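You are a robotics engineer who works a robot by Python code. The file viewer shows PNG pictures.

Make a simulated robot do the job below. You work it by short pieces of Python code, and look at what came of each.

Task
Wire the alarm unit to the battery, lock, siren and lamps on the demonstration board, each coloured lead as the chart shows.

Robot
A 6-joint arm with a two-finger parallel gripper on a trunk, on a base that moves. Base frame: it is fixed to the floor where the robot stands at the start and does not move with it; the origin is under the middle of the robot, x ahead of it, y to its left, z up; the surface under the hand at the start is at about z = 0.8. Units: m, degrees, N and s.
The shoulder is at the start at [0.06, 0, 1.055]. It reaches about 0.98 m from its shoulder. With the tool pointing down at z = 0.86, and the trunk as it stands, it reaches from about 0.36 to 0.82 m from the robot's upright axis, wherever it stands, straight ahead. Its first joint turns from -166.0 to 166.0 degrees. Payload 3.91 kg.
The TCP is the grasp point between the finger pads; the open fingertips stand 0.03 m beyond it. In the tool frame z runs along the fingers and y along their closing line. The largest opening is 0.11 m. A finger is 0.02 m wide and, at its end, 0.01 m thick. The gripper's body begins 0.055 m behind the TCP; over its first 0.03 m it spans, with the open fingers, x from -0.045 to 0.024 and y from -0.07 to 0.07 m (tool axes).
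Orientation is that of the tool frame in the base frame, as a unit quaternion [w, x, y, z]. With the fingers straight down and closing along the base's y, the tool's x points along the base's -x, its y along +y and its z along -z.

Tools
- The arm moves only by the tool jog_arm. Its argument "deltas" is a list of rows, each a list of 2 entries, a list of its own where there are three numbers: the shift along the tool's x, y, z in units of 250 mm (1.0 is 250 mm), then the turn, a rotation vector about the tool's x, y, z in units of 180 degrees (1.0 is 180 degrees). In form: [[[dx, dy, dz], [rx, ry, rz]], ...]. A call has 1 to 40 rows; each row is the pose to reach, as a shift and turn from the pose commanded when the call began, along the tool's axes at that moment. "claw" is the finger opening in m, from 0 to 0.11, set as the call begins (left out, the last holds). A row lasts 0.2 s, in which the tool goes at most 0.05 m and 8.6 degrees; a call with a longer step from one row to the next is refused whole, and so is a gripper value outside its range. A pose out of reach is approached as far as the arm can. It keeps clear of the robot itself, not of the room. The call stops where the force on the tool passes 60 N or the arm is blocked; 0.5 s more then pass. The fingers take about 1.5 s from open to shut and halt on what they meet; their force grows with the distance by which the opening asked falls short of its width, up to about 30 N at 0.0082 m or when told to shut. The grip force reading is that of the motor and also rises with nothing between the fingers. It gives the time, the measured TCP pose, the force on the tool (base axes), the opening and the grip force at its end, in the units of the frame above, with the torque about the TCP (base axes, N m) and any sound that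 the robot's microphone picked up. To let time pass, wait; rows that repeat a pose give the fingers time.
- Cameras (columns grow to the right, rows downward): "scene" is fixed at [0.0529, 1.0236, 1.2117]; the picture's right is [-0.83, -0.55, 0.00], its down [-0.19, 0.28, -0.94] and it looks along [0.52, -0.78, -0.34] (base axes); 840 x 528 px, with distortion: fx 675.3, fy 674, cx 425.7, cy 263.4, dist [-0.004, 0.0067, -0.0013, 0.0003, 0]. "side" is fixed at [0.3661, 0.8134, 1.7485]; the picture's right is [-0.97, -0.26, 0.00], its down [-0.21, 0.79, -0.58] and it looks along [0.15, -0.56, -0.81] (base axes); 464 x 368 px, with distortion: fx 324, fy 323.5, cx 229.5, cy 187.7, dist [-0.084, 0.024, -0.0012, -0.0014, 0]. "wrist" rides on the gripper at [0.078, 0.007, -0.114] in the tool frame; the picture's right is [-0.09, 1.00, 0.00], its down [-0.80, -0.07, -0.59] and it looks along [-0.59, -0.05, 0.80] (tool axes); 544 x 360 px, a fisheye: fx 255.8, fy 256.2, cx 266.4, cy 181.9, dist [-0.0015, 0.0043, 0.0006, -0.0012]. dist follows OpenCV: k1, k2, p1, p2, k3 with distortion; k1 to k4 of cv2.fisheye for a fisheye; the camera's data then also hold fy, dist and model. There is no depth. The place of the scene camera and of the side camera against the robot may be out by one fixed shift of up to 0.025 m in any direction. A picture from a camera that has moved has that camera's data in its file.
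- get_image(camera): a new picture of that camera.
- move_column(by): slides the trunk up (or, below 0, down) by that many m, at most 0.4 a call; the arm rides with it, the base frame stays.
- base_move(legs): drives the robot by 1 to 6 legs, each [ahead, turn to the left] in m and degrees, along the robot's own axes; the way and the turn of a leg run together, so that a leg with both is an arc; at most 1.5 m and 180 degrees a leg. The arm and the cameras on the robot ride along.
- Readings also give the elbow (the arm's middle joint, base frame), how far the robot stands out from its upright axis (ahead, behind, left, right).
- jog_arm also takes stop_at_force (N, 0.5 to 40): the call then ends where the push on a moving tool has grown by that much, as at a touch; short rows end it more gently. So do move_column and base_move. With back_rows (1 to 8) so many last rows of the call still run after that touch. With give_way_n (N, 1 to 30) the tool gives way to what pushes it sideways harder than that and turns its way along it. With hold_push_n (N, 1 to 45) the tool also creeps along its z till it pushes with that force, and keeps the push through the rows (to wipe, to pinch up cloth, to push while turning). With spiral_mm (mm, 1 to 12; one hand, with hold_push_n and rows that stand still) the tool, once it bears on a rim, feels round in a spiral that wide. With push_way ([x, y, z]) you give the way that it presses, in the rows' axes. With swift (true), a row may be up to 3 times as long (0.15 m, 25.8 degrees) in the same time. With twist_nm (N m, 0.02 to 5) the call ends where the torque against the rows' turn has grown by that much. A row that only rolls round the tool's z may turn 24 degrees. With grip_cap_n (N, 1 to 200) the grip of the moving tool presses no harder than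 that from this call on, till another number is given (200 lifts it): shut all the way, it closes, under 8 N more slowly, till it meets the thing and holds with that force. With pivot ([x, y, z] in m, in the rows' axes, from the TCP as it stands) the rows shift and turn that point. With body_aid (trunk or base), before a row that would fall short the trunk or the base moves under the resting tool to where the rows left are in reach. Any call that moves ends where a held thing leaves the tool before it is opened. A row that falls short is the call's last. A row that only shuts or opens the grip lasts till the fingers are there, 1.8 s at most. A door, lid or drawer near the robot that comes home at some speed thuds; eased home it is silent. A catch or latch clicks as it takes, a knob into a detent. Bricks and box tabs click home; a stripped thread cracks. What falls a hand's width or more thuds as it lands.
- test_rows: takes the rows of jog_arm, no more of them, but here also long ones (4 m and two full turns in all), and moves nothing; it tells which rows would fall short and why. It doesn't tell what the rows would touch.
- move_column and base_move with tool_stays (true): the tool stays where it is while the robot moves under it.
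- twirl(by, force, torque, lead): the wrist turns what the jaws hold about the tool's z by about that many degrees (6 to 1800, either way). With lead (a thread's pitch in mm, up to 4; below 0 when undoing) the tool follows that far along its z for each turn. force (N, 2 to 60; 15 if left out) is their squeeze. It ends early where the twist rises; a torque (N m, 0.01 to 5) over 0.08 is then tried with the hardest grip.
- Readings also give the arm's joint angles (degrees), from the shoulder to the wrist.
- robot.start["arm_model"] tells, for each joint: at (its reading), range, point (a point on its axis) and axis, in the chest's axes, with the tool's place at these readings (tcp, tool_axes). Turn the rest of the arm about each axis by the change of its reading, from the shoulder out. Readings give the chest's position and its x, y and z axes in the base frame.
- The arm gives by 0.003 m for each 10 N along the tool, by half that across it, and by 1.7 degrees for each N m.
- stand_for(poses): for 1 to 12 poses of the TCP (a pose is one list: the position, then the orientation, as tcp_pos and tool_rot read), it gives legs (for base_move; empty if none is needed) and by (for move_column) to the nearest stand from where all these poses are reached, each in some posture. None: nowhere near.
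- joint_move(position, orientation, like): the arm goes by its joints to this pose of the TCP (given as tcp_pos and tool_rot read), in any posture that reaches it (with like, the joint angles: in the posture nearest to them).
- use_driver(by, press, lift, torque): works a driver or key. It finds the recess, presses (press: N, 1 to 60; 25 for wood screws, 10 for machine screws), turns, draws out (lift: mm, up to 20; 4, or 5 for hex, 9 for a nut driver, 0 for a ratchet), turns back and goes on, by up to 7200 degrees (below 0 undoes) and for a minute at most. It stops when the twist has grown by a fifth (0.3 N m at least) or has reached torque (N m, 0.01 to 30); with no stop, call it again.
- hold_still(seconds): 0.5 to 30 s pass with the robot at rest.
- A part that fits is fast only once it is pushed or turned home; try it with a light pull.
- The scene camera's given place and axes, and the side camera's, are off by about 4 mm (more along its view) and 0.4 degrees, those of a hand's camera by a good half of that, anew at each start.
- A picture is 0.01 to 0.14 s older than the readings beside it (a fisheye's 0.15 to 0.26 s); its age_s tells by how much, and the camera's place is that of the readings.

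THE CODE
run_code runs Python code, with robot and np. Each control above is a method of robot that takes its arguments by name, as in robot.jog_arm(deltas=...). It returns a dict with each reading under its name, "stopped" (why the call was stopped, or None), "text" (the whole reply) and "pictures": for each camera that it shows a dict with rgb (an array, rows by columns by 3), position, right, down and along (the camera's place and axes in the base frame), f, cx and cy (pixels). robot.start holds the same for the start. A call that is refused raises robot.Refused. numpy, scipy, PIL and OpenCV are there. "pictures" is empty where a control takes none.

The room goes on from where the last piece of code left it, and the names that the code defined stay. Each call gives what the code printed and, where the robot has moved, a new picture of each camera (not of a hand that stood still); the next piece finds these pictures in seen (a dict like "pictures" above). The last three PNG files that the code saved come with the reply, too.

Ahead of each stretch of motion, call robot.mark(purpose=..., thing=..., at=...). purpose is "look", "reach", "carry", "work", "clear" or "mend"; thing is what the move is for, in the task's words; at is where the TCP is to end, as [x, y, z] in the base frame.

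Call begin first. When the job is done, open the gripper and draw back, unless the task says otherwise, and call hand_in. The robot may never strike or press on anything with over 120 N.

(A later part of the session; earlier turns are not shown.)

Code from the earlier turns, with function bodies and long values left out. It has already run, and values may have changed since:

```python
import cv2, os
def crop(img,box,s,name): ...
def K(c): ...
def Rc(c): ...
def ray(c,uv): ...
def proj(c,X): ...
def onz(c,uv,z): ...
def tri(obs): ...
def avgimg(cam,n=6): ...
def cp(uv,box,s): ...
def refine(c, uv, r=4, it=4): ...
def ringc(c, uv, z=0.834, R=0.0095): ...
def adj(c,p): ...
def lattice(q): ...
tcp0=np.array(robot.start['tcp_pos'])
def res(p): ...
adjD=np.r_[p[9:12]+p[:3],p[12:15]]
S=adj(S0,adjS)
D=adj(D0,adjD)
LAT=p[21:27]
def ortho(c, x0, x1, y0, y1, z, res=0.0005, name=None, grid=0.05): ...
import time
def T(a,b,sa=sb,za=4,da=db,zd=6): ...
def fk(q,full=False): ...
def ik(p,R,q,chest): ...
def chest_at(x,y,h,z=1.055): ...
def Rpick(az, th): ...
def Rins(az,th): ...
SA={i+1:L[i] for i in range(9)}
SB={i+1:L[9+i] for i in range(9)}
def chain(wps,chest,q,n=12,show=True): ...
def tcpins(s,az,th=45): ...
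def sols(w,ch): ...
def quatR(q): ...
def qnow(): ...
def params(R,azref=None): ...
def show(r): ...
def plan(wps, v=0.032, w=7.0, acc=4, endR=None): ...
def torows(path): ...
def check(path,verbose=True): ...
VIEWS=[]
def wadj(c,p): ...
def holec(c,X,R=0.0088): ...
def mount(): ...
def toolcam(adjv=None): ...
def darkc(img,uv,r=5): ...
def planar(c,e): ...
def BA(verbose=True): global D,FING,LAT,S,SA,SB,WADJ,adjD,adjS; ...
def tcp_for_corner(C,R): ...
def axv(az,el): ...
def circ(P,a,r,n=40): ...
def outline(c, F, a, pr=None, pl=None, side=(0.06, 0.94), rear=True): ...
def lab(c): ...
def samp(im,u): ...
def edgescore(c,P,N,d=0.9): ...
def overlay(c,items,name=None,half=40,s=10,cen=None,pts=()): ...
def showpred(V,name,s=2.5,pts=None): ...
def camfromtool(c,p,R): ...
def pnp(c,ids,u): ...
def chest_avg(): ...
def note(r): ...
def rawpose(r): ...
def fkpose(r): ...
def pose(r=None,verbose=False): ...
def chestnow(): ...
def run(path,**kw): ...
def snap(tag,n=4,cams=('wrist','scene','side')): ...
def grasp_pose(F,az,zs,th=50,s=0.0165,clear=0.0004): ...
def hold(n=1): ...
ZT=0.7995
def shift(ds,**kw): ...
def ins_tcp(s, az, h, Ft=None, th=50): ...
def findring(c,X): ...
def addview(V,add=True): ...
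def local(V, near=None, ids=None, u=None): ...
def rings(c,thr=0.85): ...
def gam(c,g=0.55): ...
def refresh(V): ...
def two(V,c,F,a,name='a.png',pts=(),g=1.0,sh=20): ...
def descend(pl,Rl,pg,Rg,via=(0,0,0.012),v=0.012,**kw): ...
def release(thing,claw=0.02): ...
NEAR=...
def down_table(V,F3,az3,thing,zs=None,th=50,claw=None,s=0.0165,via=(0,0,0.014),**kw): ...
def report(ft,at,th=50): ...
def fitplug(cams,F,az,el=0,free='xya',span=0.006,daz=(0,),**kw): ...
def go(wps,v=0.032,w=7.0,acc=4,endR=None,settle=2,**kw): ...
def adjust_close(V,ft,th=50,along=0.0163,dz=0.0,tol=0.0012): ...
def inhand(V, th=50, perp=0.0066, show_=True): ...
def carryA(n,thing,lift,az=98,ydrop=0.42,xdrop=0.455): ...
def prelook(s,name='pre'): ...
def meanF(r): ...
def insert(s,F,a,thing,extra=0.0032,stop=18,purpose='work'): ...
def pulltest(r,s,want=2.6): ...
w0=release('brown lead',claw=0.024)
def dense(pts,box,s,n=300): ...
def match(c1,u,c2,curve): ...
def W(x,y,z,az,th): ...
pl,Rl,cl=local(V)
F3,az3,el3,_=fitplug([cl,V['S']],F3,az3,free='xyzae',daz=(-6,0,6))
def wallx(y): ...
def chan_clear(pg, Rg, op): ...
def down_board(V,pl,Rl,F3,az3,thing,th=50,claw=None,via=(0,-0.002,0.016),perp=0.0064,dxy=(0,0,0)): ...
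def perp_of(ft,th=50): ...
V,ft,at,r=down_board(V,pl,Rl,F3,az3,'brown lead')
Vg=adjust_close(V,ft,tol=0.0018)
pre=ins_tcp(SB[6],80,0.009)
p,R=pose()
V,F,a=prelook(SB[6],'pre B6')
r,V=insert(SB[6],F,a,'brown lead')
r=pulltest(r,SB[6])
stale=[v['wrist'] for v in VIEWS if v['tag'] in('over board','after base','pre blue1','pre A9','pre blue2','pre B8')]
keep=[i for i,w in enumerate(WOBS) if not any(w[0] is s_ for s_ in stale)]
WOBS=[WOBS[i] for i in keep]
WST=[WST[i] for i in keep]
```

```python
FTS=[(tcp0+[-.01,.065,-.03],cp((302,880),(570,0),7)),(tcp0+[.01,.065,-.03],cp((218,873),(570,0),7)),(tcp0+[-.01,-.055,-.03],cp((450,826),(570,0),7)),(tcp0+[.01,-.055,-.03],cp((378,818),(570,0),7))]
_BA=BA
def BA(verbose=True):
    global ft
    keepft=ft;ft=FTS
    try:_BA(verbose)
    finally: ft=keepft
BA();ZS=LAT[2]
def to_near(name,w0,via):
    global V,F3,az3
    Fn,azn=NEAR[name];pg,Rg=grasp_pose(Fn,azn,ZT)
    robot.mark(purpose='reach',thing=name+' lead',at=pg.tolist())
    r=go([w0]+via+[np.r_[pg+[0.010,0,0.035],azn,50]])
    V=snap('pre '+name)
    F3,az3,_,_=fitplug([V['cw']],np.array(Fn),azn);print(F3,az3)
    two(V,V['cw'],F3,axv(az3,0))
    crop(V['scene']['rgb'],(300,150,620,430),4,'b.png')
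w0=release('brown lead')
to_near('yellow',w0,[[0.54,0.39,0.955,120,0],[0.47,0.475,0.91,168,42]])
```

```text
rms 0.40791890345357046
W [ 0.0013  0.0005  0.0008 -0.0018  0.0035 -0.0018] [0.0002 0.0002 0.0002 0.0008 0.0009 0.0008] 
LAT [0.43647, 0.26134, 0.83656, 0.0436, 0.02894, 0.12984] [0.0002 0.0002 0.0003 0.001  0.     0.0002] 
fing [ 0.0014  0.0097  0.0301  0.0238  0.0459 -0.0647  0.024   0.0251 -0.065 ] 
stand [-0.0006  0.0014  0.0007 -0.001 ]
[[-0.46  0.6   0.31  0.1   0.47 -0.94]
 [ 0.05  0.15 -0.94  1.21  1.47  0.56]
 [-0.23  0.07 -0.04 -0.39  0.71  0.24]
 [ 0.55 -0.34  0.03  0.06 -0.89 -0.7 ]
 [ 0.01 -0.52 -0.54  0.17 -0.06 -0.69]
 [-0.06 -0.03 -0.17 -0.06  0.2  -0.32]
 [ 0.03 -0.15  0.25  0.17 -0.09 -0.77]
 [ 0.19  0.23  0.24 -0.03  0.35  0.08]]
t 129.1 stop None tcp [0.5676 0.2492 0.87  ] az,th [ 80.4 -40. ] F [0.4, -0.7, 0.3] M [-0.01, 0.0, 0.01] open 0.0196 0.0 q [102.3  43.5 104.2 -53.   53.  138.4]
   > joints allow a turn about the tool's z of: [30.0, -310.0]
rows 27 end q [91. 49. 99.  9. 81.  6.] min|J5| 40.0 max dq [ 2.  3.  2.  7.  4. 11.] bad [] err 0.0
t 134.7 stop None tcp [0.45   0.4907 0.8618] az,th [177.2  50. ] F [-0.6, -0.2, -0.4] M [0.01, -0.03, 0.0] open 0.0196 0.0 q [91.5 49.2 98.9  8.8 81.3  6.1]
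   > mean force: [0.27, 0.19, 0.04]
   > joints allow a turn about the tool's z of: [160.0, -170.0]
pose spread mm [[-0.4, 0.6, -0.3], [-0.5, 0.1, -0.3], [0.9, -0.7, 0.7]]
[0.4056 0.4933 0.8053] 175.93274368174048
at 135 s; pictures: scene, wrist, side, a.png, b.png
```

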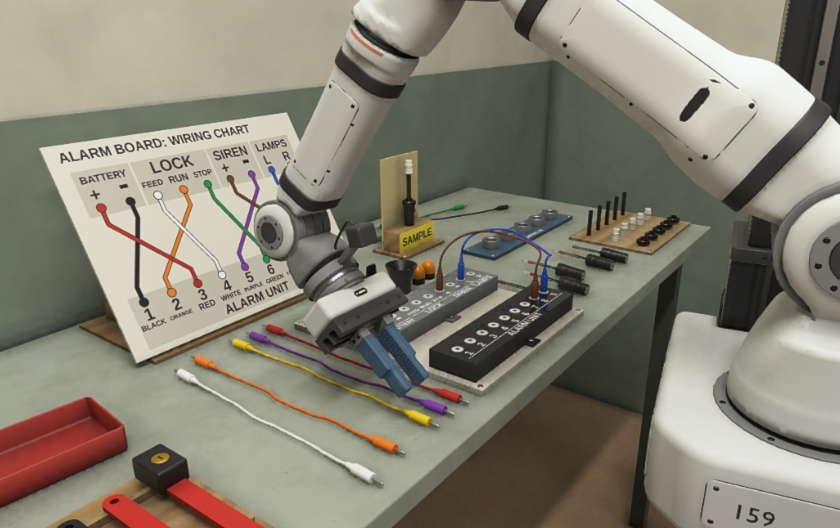

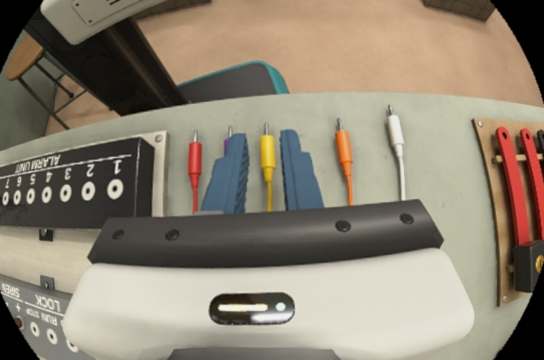

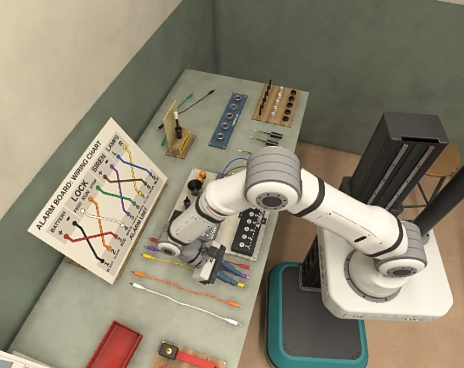

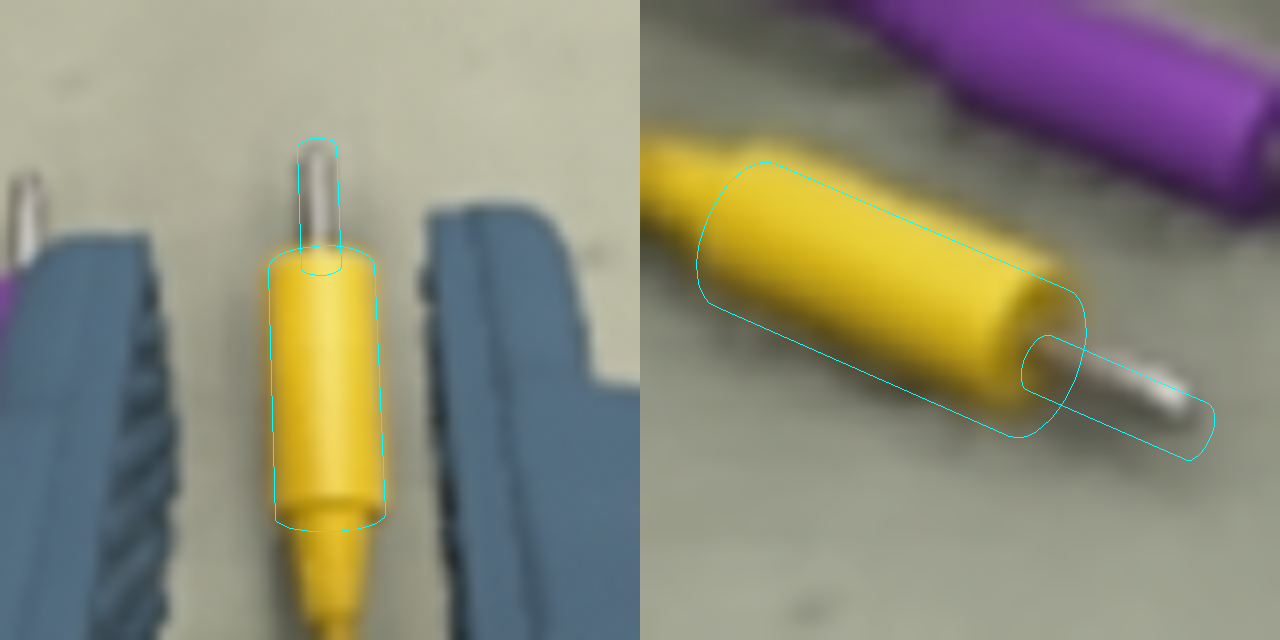

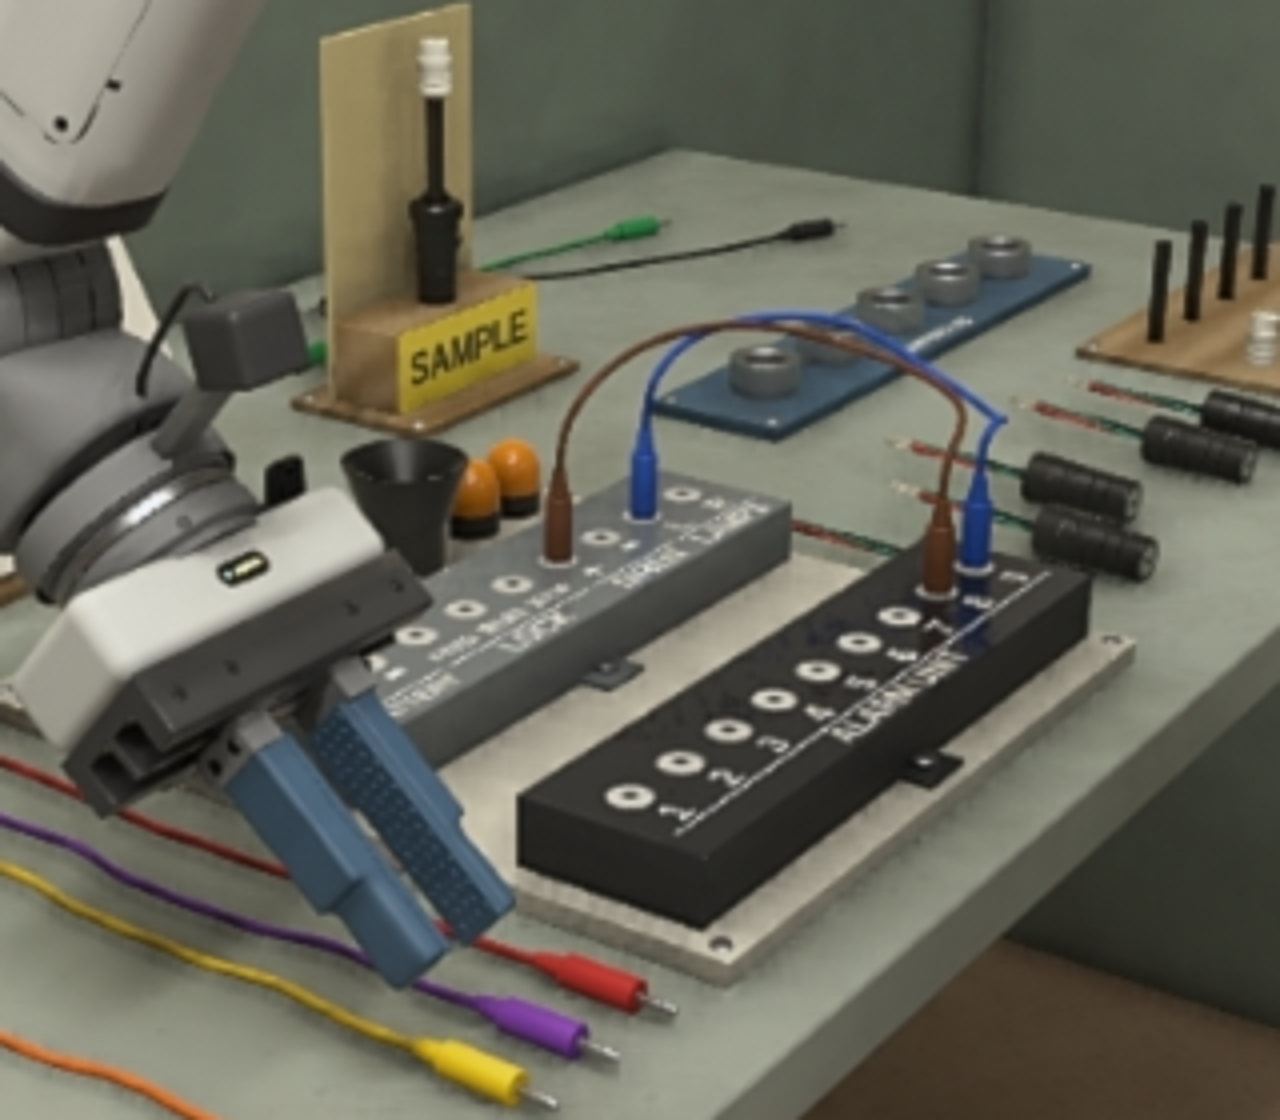

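```python
def down_table(V,F3,az3,thing,zs=None,th=50,claw=None,s=0.0165,via=(0,0,0.014),dxy=(0,0,0)):
    p,R=V['pose'];pg,Rg=grasp_pose(F3+dxy,az3,ZT if zs is None else zs,th=th,clear=0.0,s=s)
    robot.mark(purpose='reach',thing=thing,at=pg.tolist())
    az=params(Rg,params(R)[0])[0]
    path=plan([np.r_[pg+via,az,th],np.r_[pg,az,th]],v=0.012,acc=2);path+=[path[-1]]*2
    assert check(path,False);r=run(path,**({} if claw is None else {'claw':claw}))
    V=snap('at plug',cams=('wrist','scene'));p,R=V['pose']
    F4,az4,_,_=fitplug([V['cw']],F3,az3,span=0.005);ft=R.T@(F4-p);at=R.T@axv(az4,0)
    report(ft,at,th);print('target',pg,'got',p)
    two(V,V['cw'],F4,axv(az4,0),name='c.png');return V,ft,at,r
V,ft,at,r=down_table(V,F3,az3,'yellow lead',dxy=(0,-0.001,0))
assert abs(meanF(r)[2])<4 and abs(ft[1])<0.0035
Vg=adjust_close(V,ft,tol=0.002)
Ft,At,tc=inhand(Vg,perp=min(0.0056,perp_of(ft)))
p,R=pose();hov=[0.445,0.45,1.135,112,-14]
robot.mark(purpose='carry',thing='yellow lead',at=ins_tcp(SA[7],98,0.009)[:3].tolist())
r=go([np.r_[p+[0.008,0,0.04],params(R)[0],48],[0.57,0.49,1.02,160,25],[0.585,0.49,1.14,140,5],[0.51,0.47,1.165,122,-8],hov],v=0.026,w=6.5,acc=5,settle=0)
def colmask(c,name):
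    h=cv2.cvtColor(c['rgb'],cv2.COLOR_RGB2HSV).astype(int);H,S_,V_=h[...,0],h[...,1],h[...,2]
    return {'yellow':(H>20)&(H<32)&(S_>150)}[name]
fr=[]
for i in range(8):
    a_=robot.get_image(camera='scene')['pictures']['scene'];b_=robot.get_image(camera='side')['pictures']['side'];fr.append((a_,b_));time.sleep(0.05)
def ghost(ims):
    A=np.array(ims,float);med=np.median(A,0);k=np.abs(A-med).sum(-1).argmax(0)
    return np.take_along_axis(A,k[None,...,None],0)[0].astype(np.uint8)
crop(ghost([f[0]['rgb'] for f in fr]),(340,100,560,420),4,'a.png')
crop(ghost([f[1]['rgb'] for f in fr]),(180,180,290,290),9,'b.png')
```

```text
t 136.4 stop None tcp [0.4381 0.4907 0.8271] az,th [176.2  50.2] F [-0.7, 0.1, 6.3] M [0.04, 0.11, 0.0] open 0.0196 0.1 q [ 91.6  52.4 100.3   9.8  77.    5.8]
   > mean force: [0.03, -0.02, 5.98]
   > joints allow a turn about the tool's z of: [160.0, -170.0]
pose spread mm [[0.8, 0.3, 0.0], [-0.6, 0.5, -0.6], [-0.2, -0.8, 0.6]]
in tool [ 0.0039 -0.0001  0.0386] [ 0.6402 -0.0018  0.7682] along 15.5 perp 5.1
target [0.4386 0.4899 0.8264] got [0.4381 0.4907 0.8271]
Traceback (most recent call last):
  File "code60", line 13, in <module>
    assert abs(meanF(r)[2])<4 and abs(ft[1])<0.0035
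           ^^^^^^^^^^^^^^^^^^^^^^^^^^^^^^^^^^^^^^^^
AssertionError
at 136 s; pictures: scene, wrist, side, c.png
```

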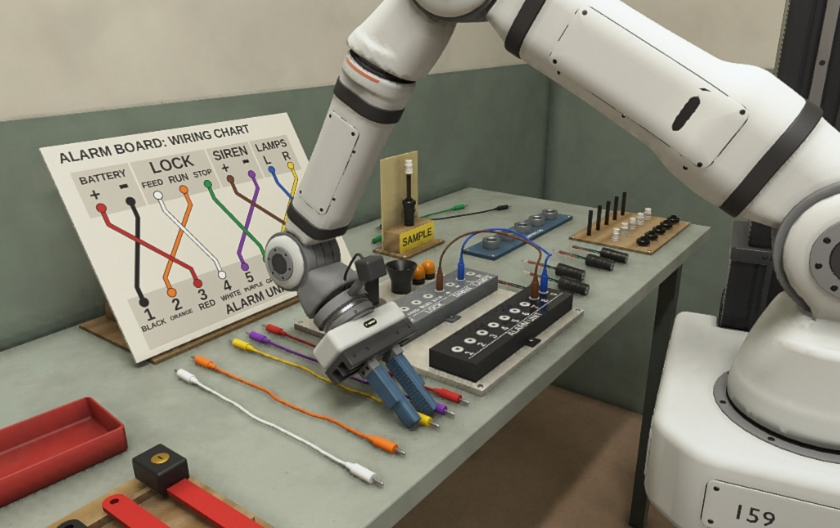

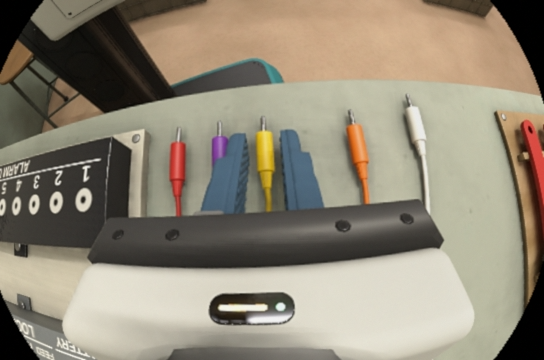

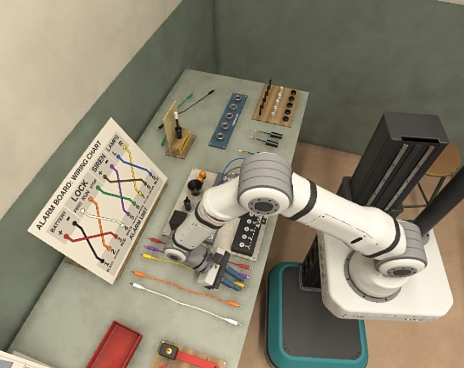

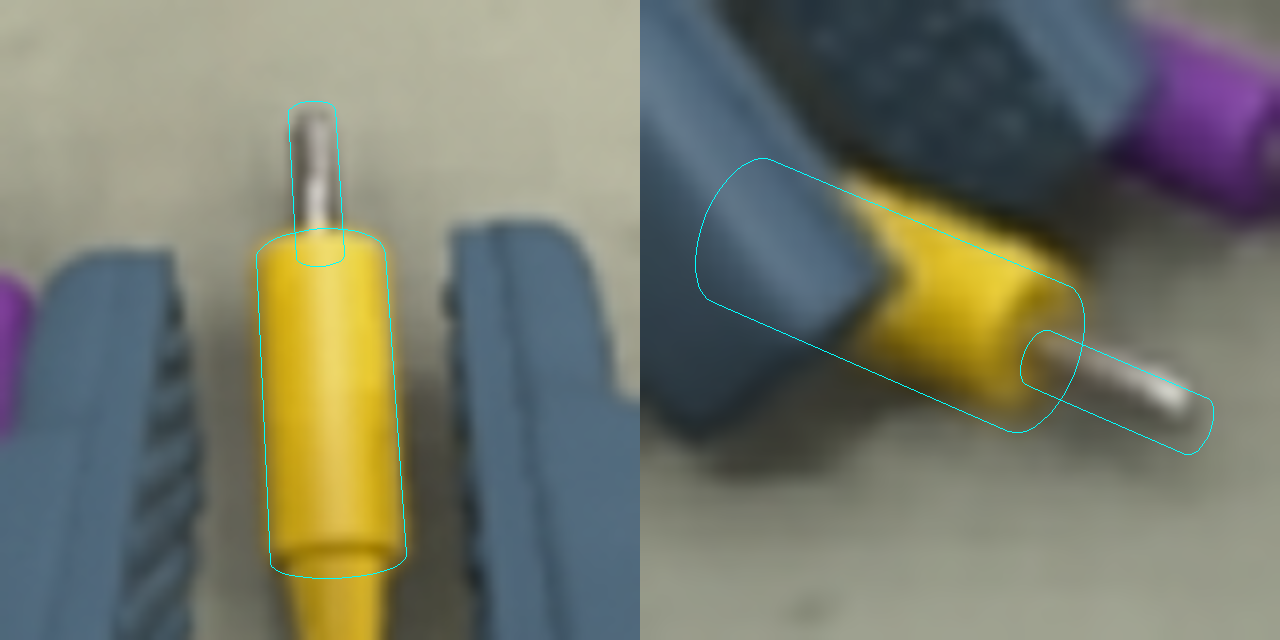

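```python
ZT=0.8003
def close(r):
    f=meanF(r)[2];up=max(0,f-0.5)*0.00026 if f>1.5 else 0
    r=shift([[0,0,up]]*(3 if up else 1),claw=0.0);assert 0.0085<r['opening']<0.011
    return snap('grip',cams=('wrist','scene'))
Vg=close(r)
Ft,At,tc=inhand(Vg,perp=0.0055)
p,R=pose();hov=[0.445,0.45,1.135,112,-14]
robot.mark(purpose='carry',thing='yellow lead',at=ins_tcp(SA[7],98,0.009)[:3].tolist())
r=go([np.r_[p+[0.008,0,0.04],params(R)[0],48],[0.57,0.49,1.02,160,25],[0.585,0.49,1.14,140,5],[0.51,0.47,1.165,122,-8],hov],v=0.026,w=6.5,acc=5,settle=0)
def ghost(ims):
    A=np.array(ims,float);med=np.median(A,0);k=np.abs(A-med).sum(-1).argmax(0)
    return np.take_along_axis(A,k[None,...,None],0)[0].astype(np.uint8)
def swing(n=7):
    fr=[]
    for i in range(n):
        a_=robot.get_image(camera='scene')['pictures']['scene'];b_=robot.get_image(camera='side')['pictures']['side'];fr.append((a_,b_))
    crop(ghost([f[0]['rgb'] for f in fr]),(300,140,560,440),4,'a.png')
    crop(ghost([f[1]['rgb'] for f in fr]),(170,180,290,300),8,'b.png')
    return fr
fr=swing()
```

```text
t 137.1 stop None tcp [0.438  0.4908 0.8272] az,th [176.2  50.2] F [1.2, 0.9, 0.6] M [0.03, 0.02, 0.01] open 0.0096 30.4 q [ 91.6  52.3 100.4   9.8  77.    5.8]
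   > mean force: [-0.41, 0.36, 1.32]
   > joints allow a turn about the tool's z of: [160.0, -170.0]
pose spread mm [[1.0, 0.4, -0.1], [-1.0, 0.4, -0.2], [-0.0, -0.8, 0.4]]
in tool [0.0042 0.     0.0384] [0.6428 0.     0.766 ] along 15.6 perp 5.5
rows 26 end q [ 86.  -1. 116. -15.  64.  89.] min|J5| 64.0 max dq [1. 4. 5. 3. 2. 7.] bad [] err 0.0
t 142.7 stop None tcp [0.4433 0.45   1.1356] az,th [111.8 -14. ] F [-0.1, -0.7, 0.4] M [0.02, -0.01, 0.01] open 0.0095 30.0 q [ 85.3  -1.4 116.3 -15.5  64.2  89.7]
   > joints allow a turn about the tool's z of: [80.0, -260.0]
at 143 s; pictures: scene, wrist, side, a.png, b.png
```

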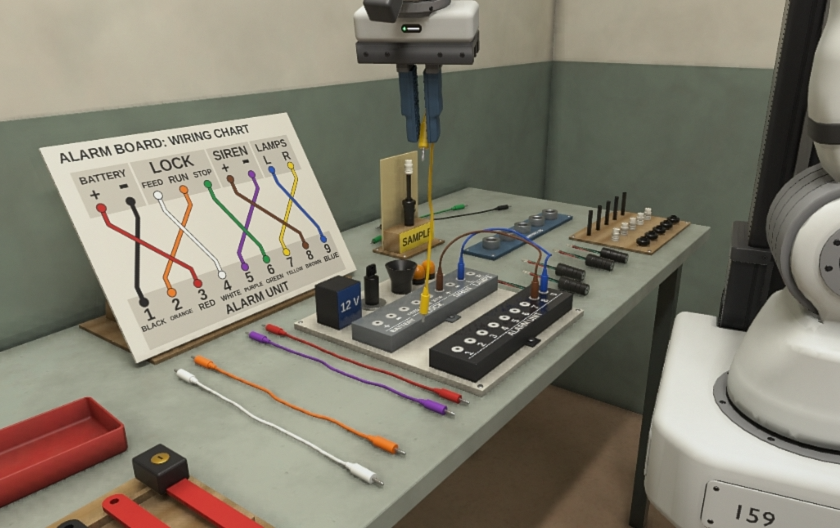

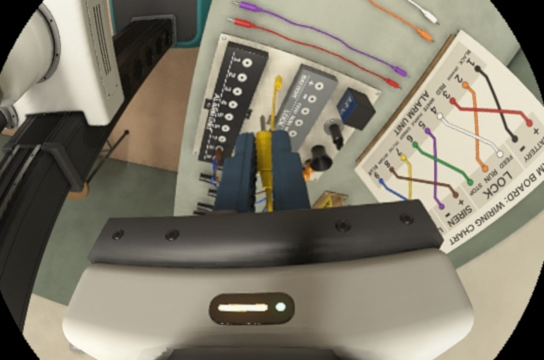

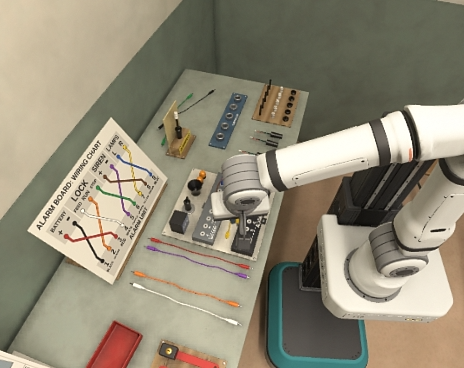

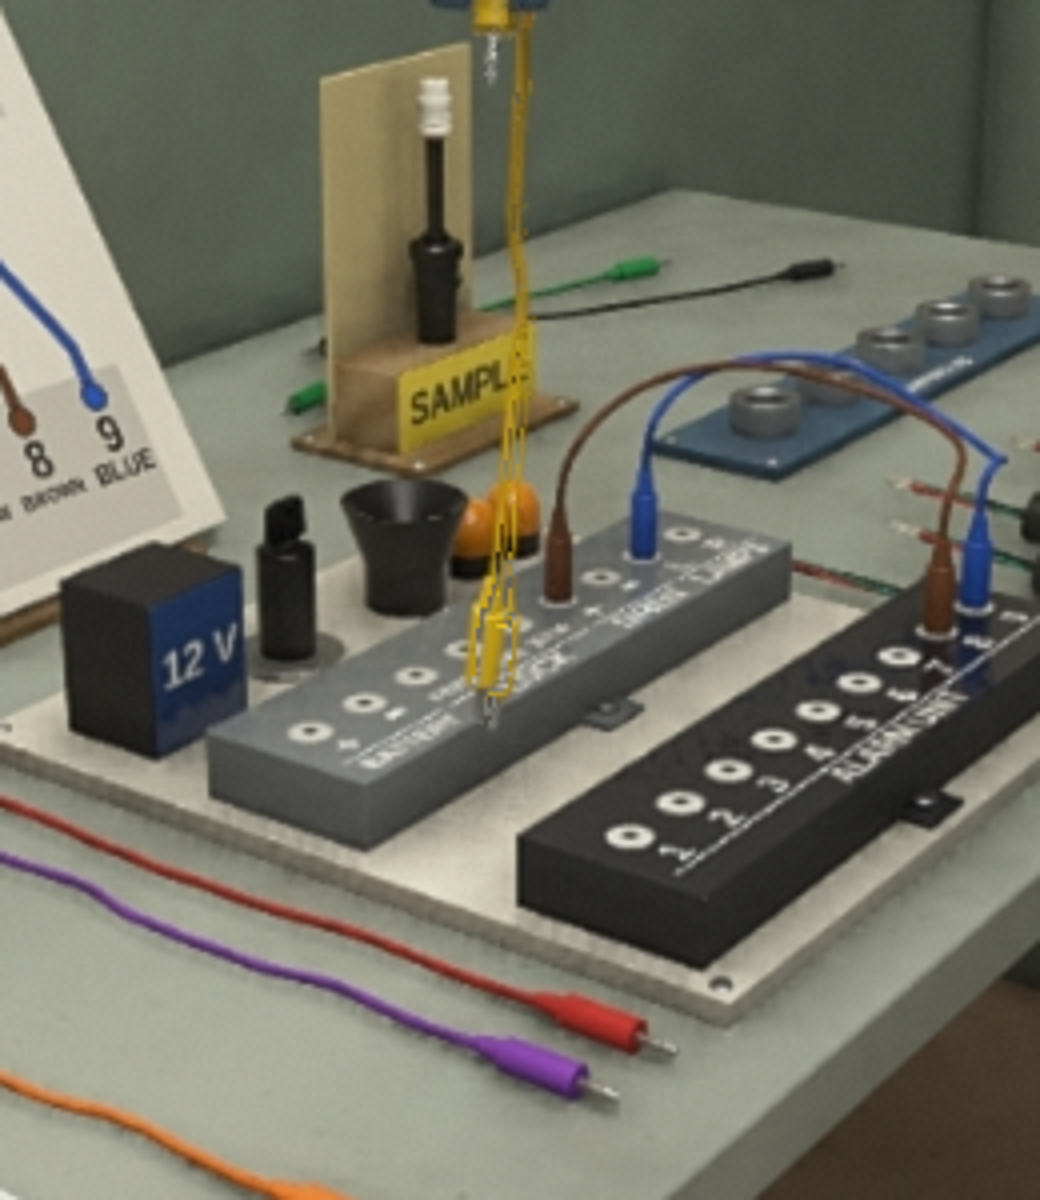

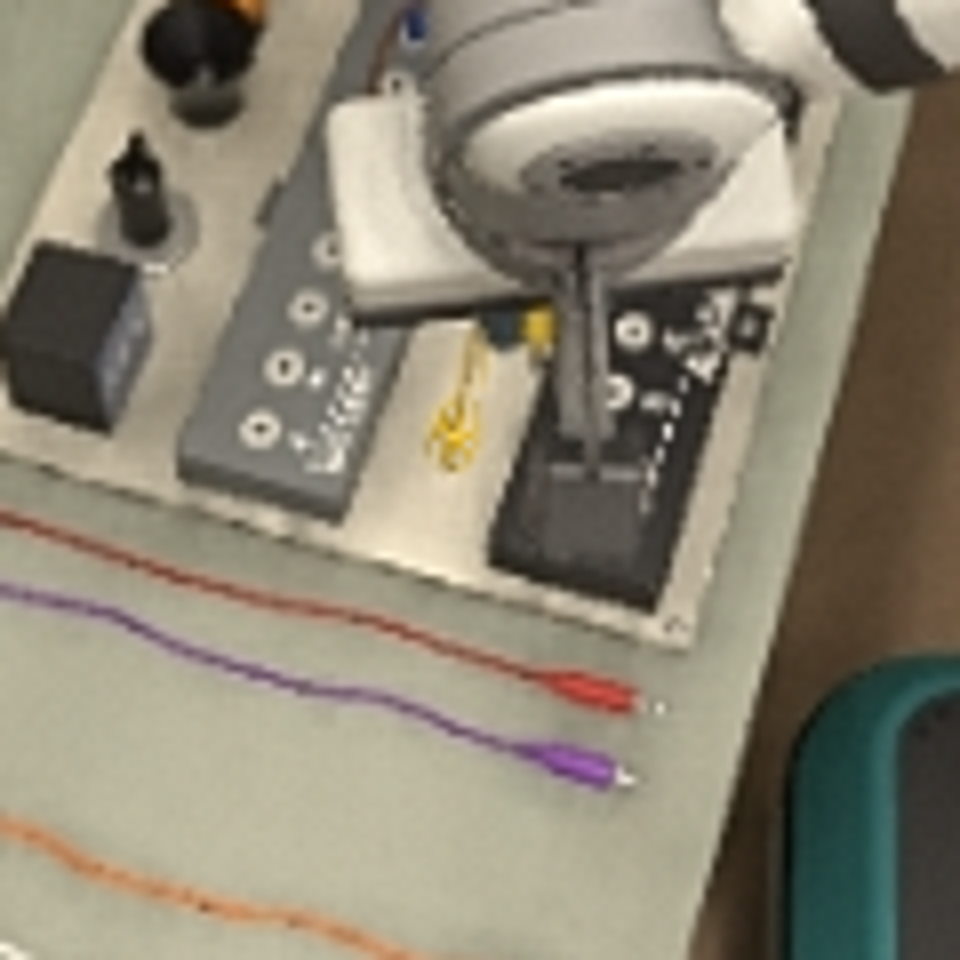

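```python
Xh,e=tri([(S,cp((490,687),(300,140),4)),(D,cp((450,456),(170,180),8))]);print(Xh,e,Xh-pose()[0])
```

```text
[0.4893 0.3837 0.8782] [array([-0.1,  0. ]), array([ 0., -0.])] [ 0.046  -0.0663 -0.2575]
at 143 s; pictures: none, as the robot has not moved
```

```python
pre=ins_tcp(SA[7],98,0.009)
r=go([[0.446,0.455,1.078,112,-14],[0.446,0.405,1.025,108,-22],[0.44,0.325,0.985,104,-31],np.r_[pre[:3]+[0.002,0.03,0.045],99,-38],pre],v=0.022,w=6)
V,F,a=prelook(SA[7],'pre A7')
```

```text
rows 23 end q [107.  27. 136. -85.  39. 154.] min|J5| 39.0 max dq [2. 3. 2. 5. 3. 5.] bad [] err 0.0
t 149.3 stop None tcp [0.4313 0.2242 0.8916] az,th [ 98.1 -39.9] F [0.2, 0.3, 0.6] M [0.02, -0.01, 0.03] open 0.0095 29.8 q [107.4  27.4 136.4 -85.6  38.3 154.9]
   > mean force: [-0.46, 0.02, -0.27]
   > joints allow a turn about the tool's z of: [10.0, -320.0]
pose spread mm [[0.4, 1.3, -0.1], [-0.2, 0.4, -0.9], [-0.2, -1.6, 1.0]]
local corr mm [ 0.61 -0.51 -0.44] deg [0.03 0.01 0.01] n 7 res 0.14
socket-tip mm [-1.2  0.9 -8.9] [ 0.006   0.0023 -1.    ]
at 149 s; pictures: scene, wrist, side, a.png, b.png
```

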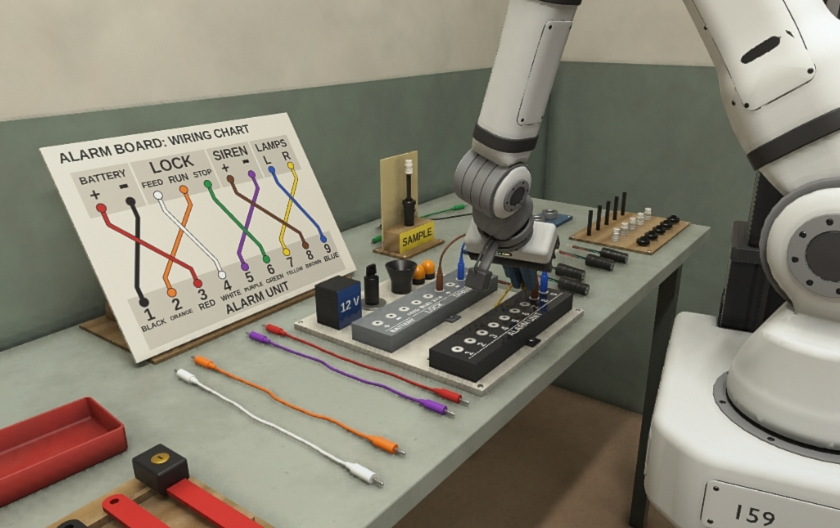

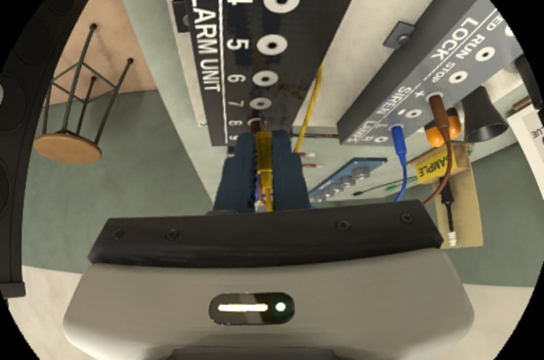

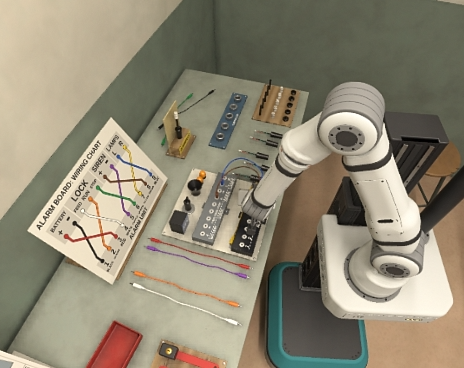

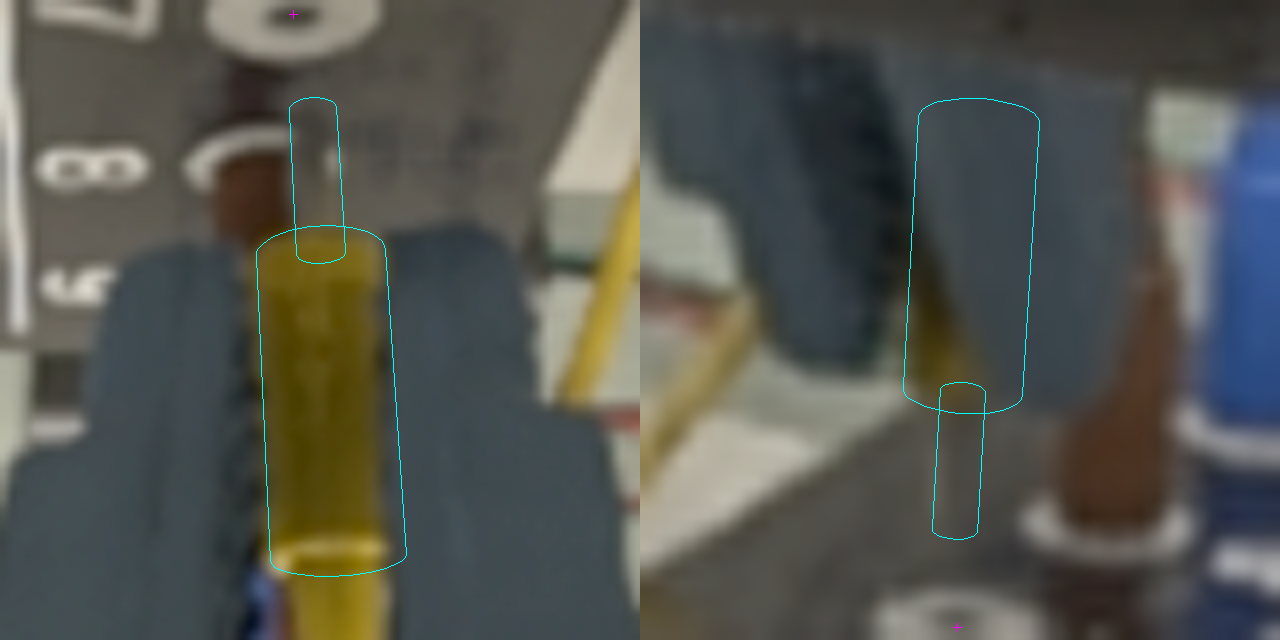

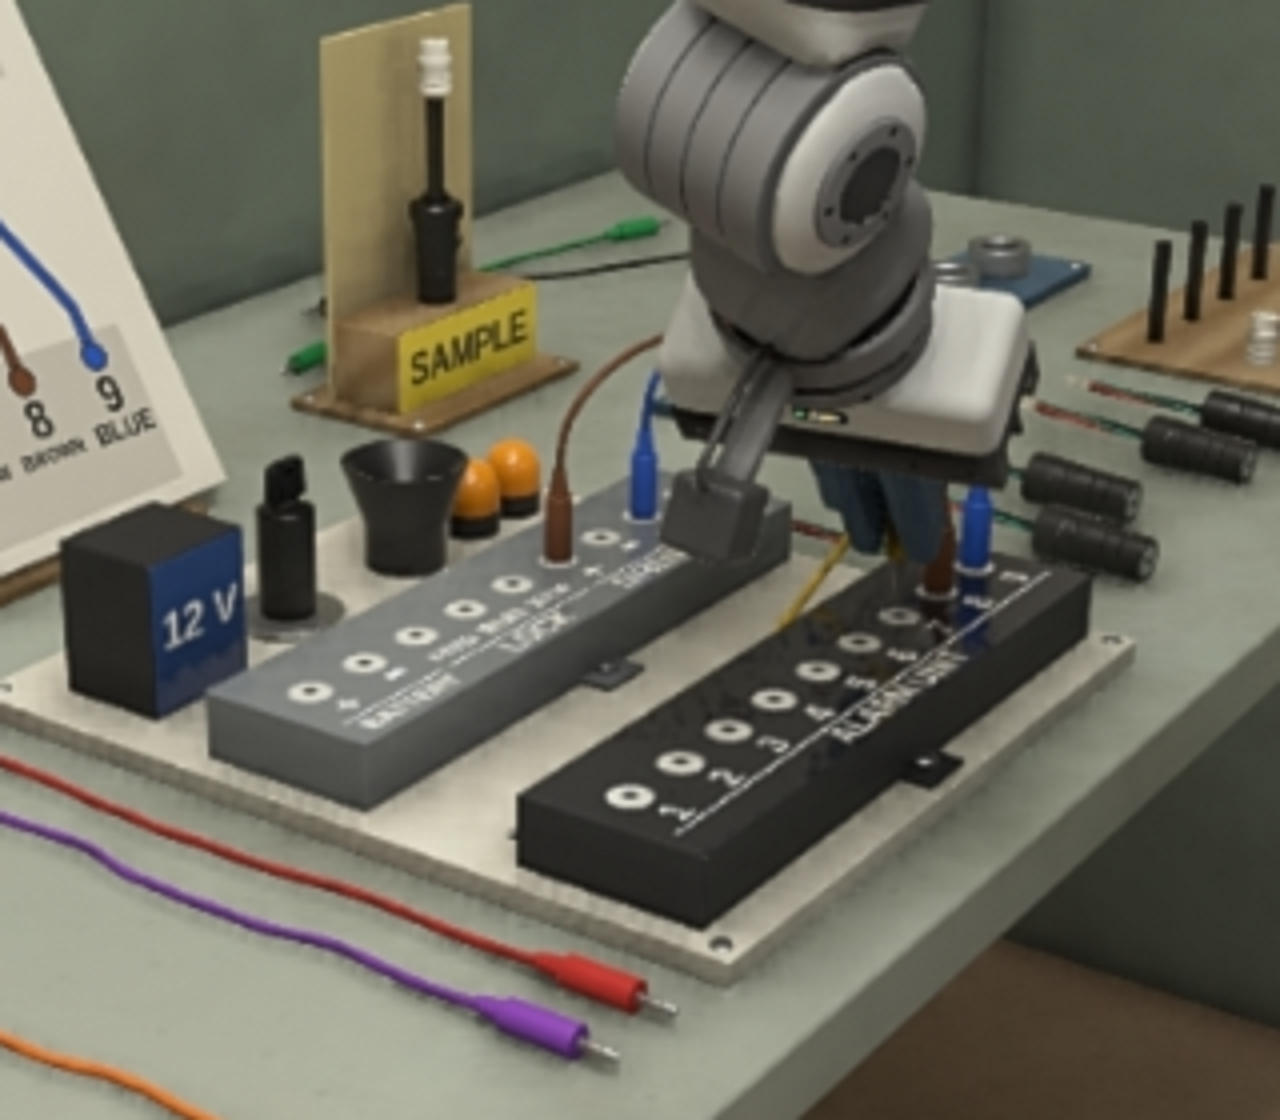

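```python
V['D']=adj(avgimg('side',10),adjD)
ortho(V['D'],0.42,0.56,0.27,0.44,0.815,0.00015,'a.png',0.01)
crop(V['scene']['rgb'],(400,330,470,380),14,'b.png')
print(onz(V['S'],cp((511,835),(300,150),4),0.815))
Fy,azy,_,_=fitplug([V['D']],np.array([0.48,0.375,0.8153]),85,daz=(-8,0,8),span=0.01);print(Fy,azy,wallx(Fy[1]))
overlay(V['D'],[(Fy,axv(azy,0))],'c.png',half=20,s=20);
```

```text
[0.4807 0.3848 0.815 ]
[0.4797 0.3708 0.8153] 84.75804662029607 (np.float64(0.47087268280247957), np.float64(0.5308726828024796))
at 149 s; pictures: a.png, b.png, c.png
```

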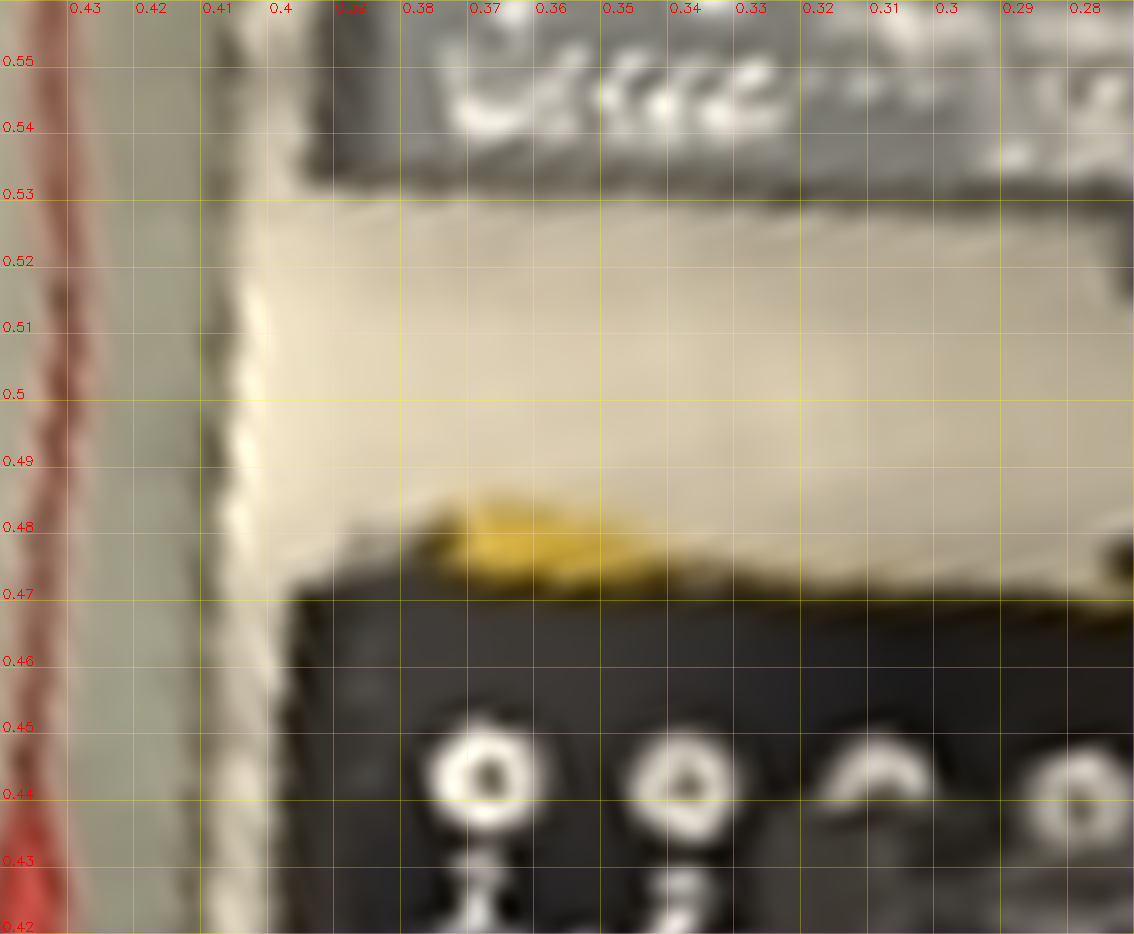

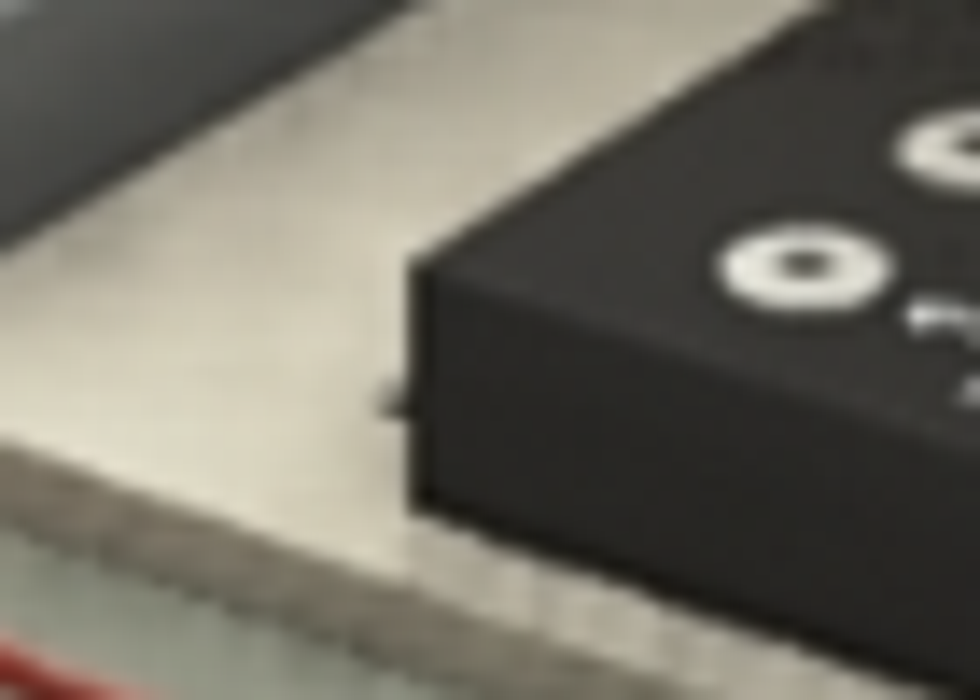

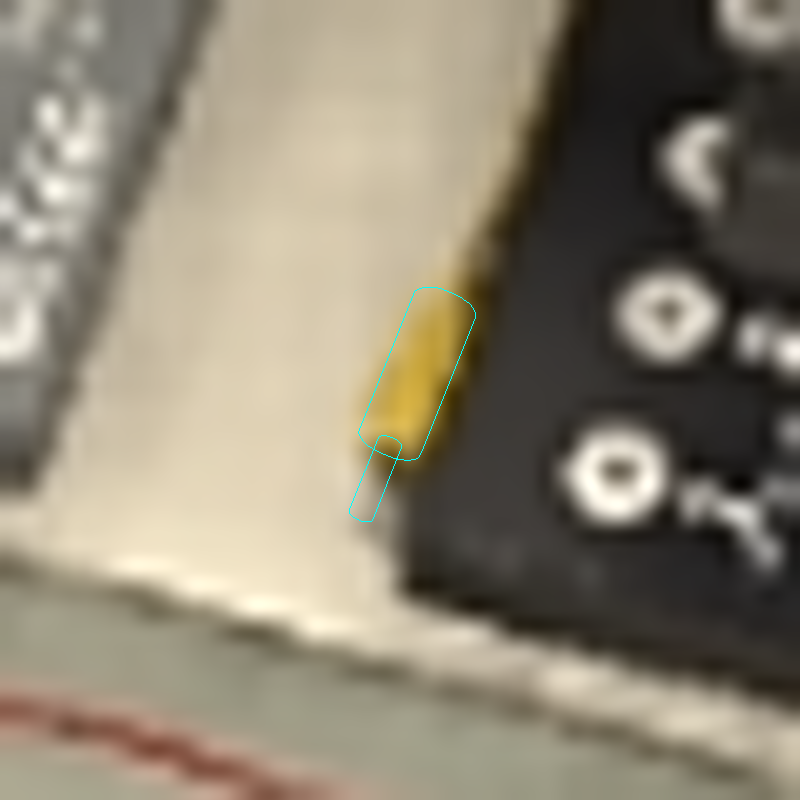

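```python
robot.mark(purpose='mend',thing='yellow lead',at=[0.468,0.452,1.10])
r=go([[0.445,0.27,0.95,100,-36],[0.462,0.38,1.03,106,-25],[0.468,0.452,1.10,112,-14]],v=0.026,w=6,acc=5,settle=0)
fr=swing()
```

```text
rows 18 end q [ 86.   4. 116. -16.  59.  90.] min|J5| 38.0 max dq [2. 2. 2. 6. 2. 6.] bad [] err 0.0
t 153.4 stop None tcp [0.4687 0.4537 1.0993] az,th [111.9 -14. ] F [0.5, 0.1, -0.7] M [0.03, -0.01, 0.02] open 0.0095 29.7 q [ 85.8   4.2 116.  -16.2  59.2  90.8]
   > joints allow a turn about the tool's z of: [80.0, -260.0]
at 154 s; pictures: scene, wrist, side, a.png, b.png
```

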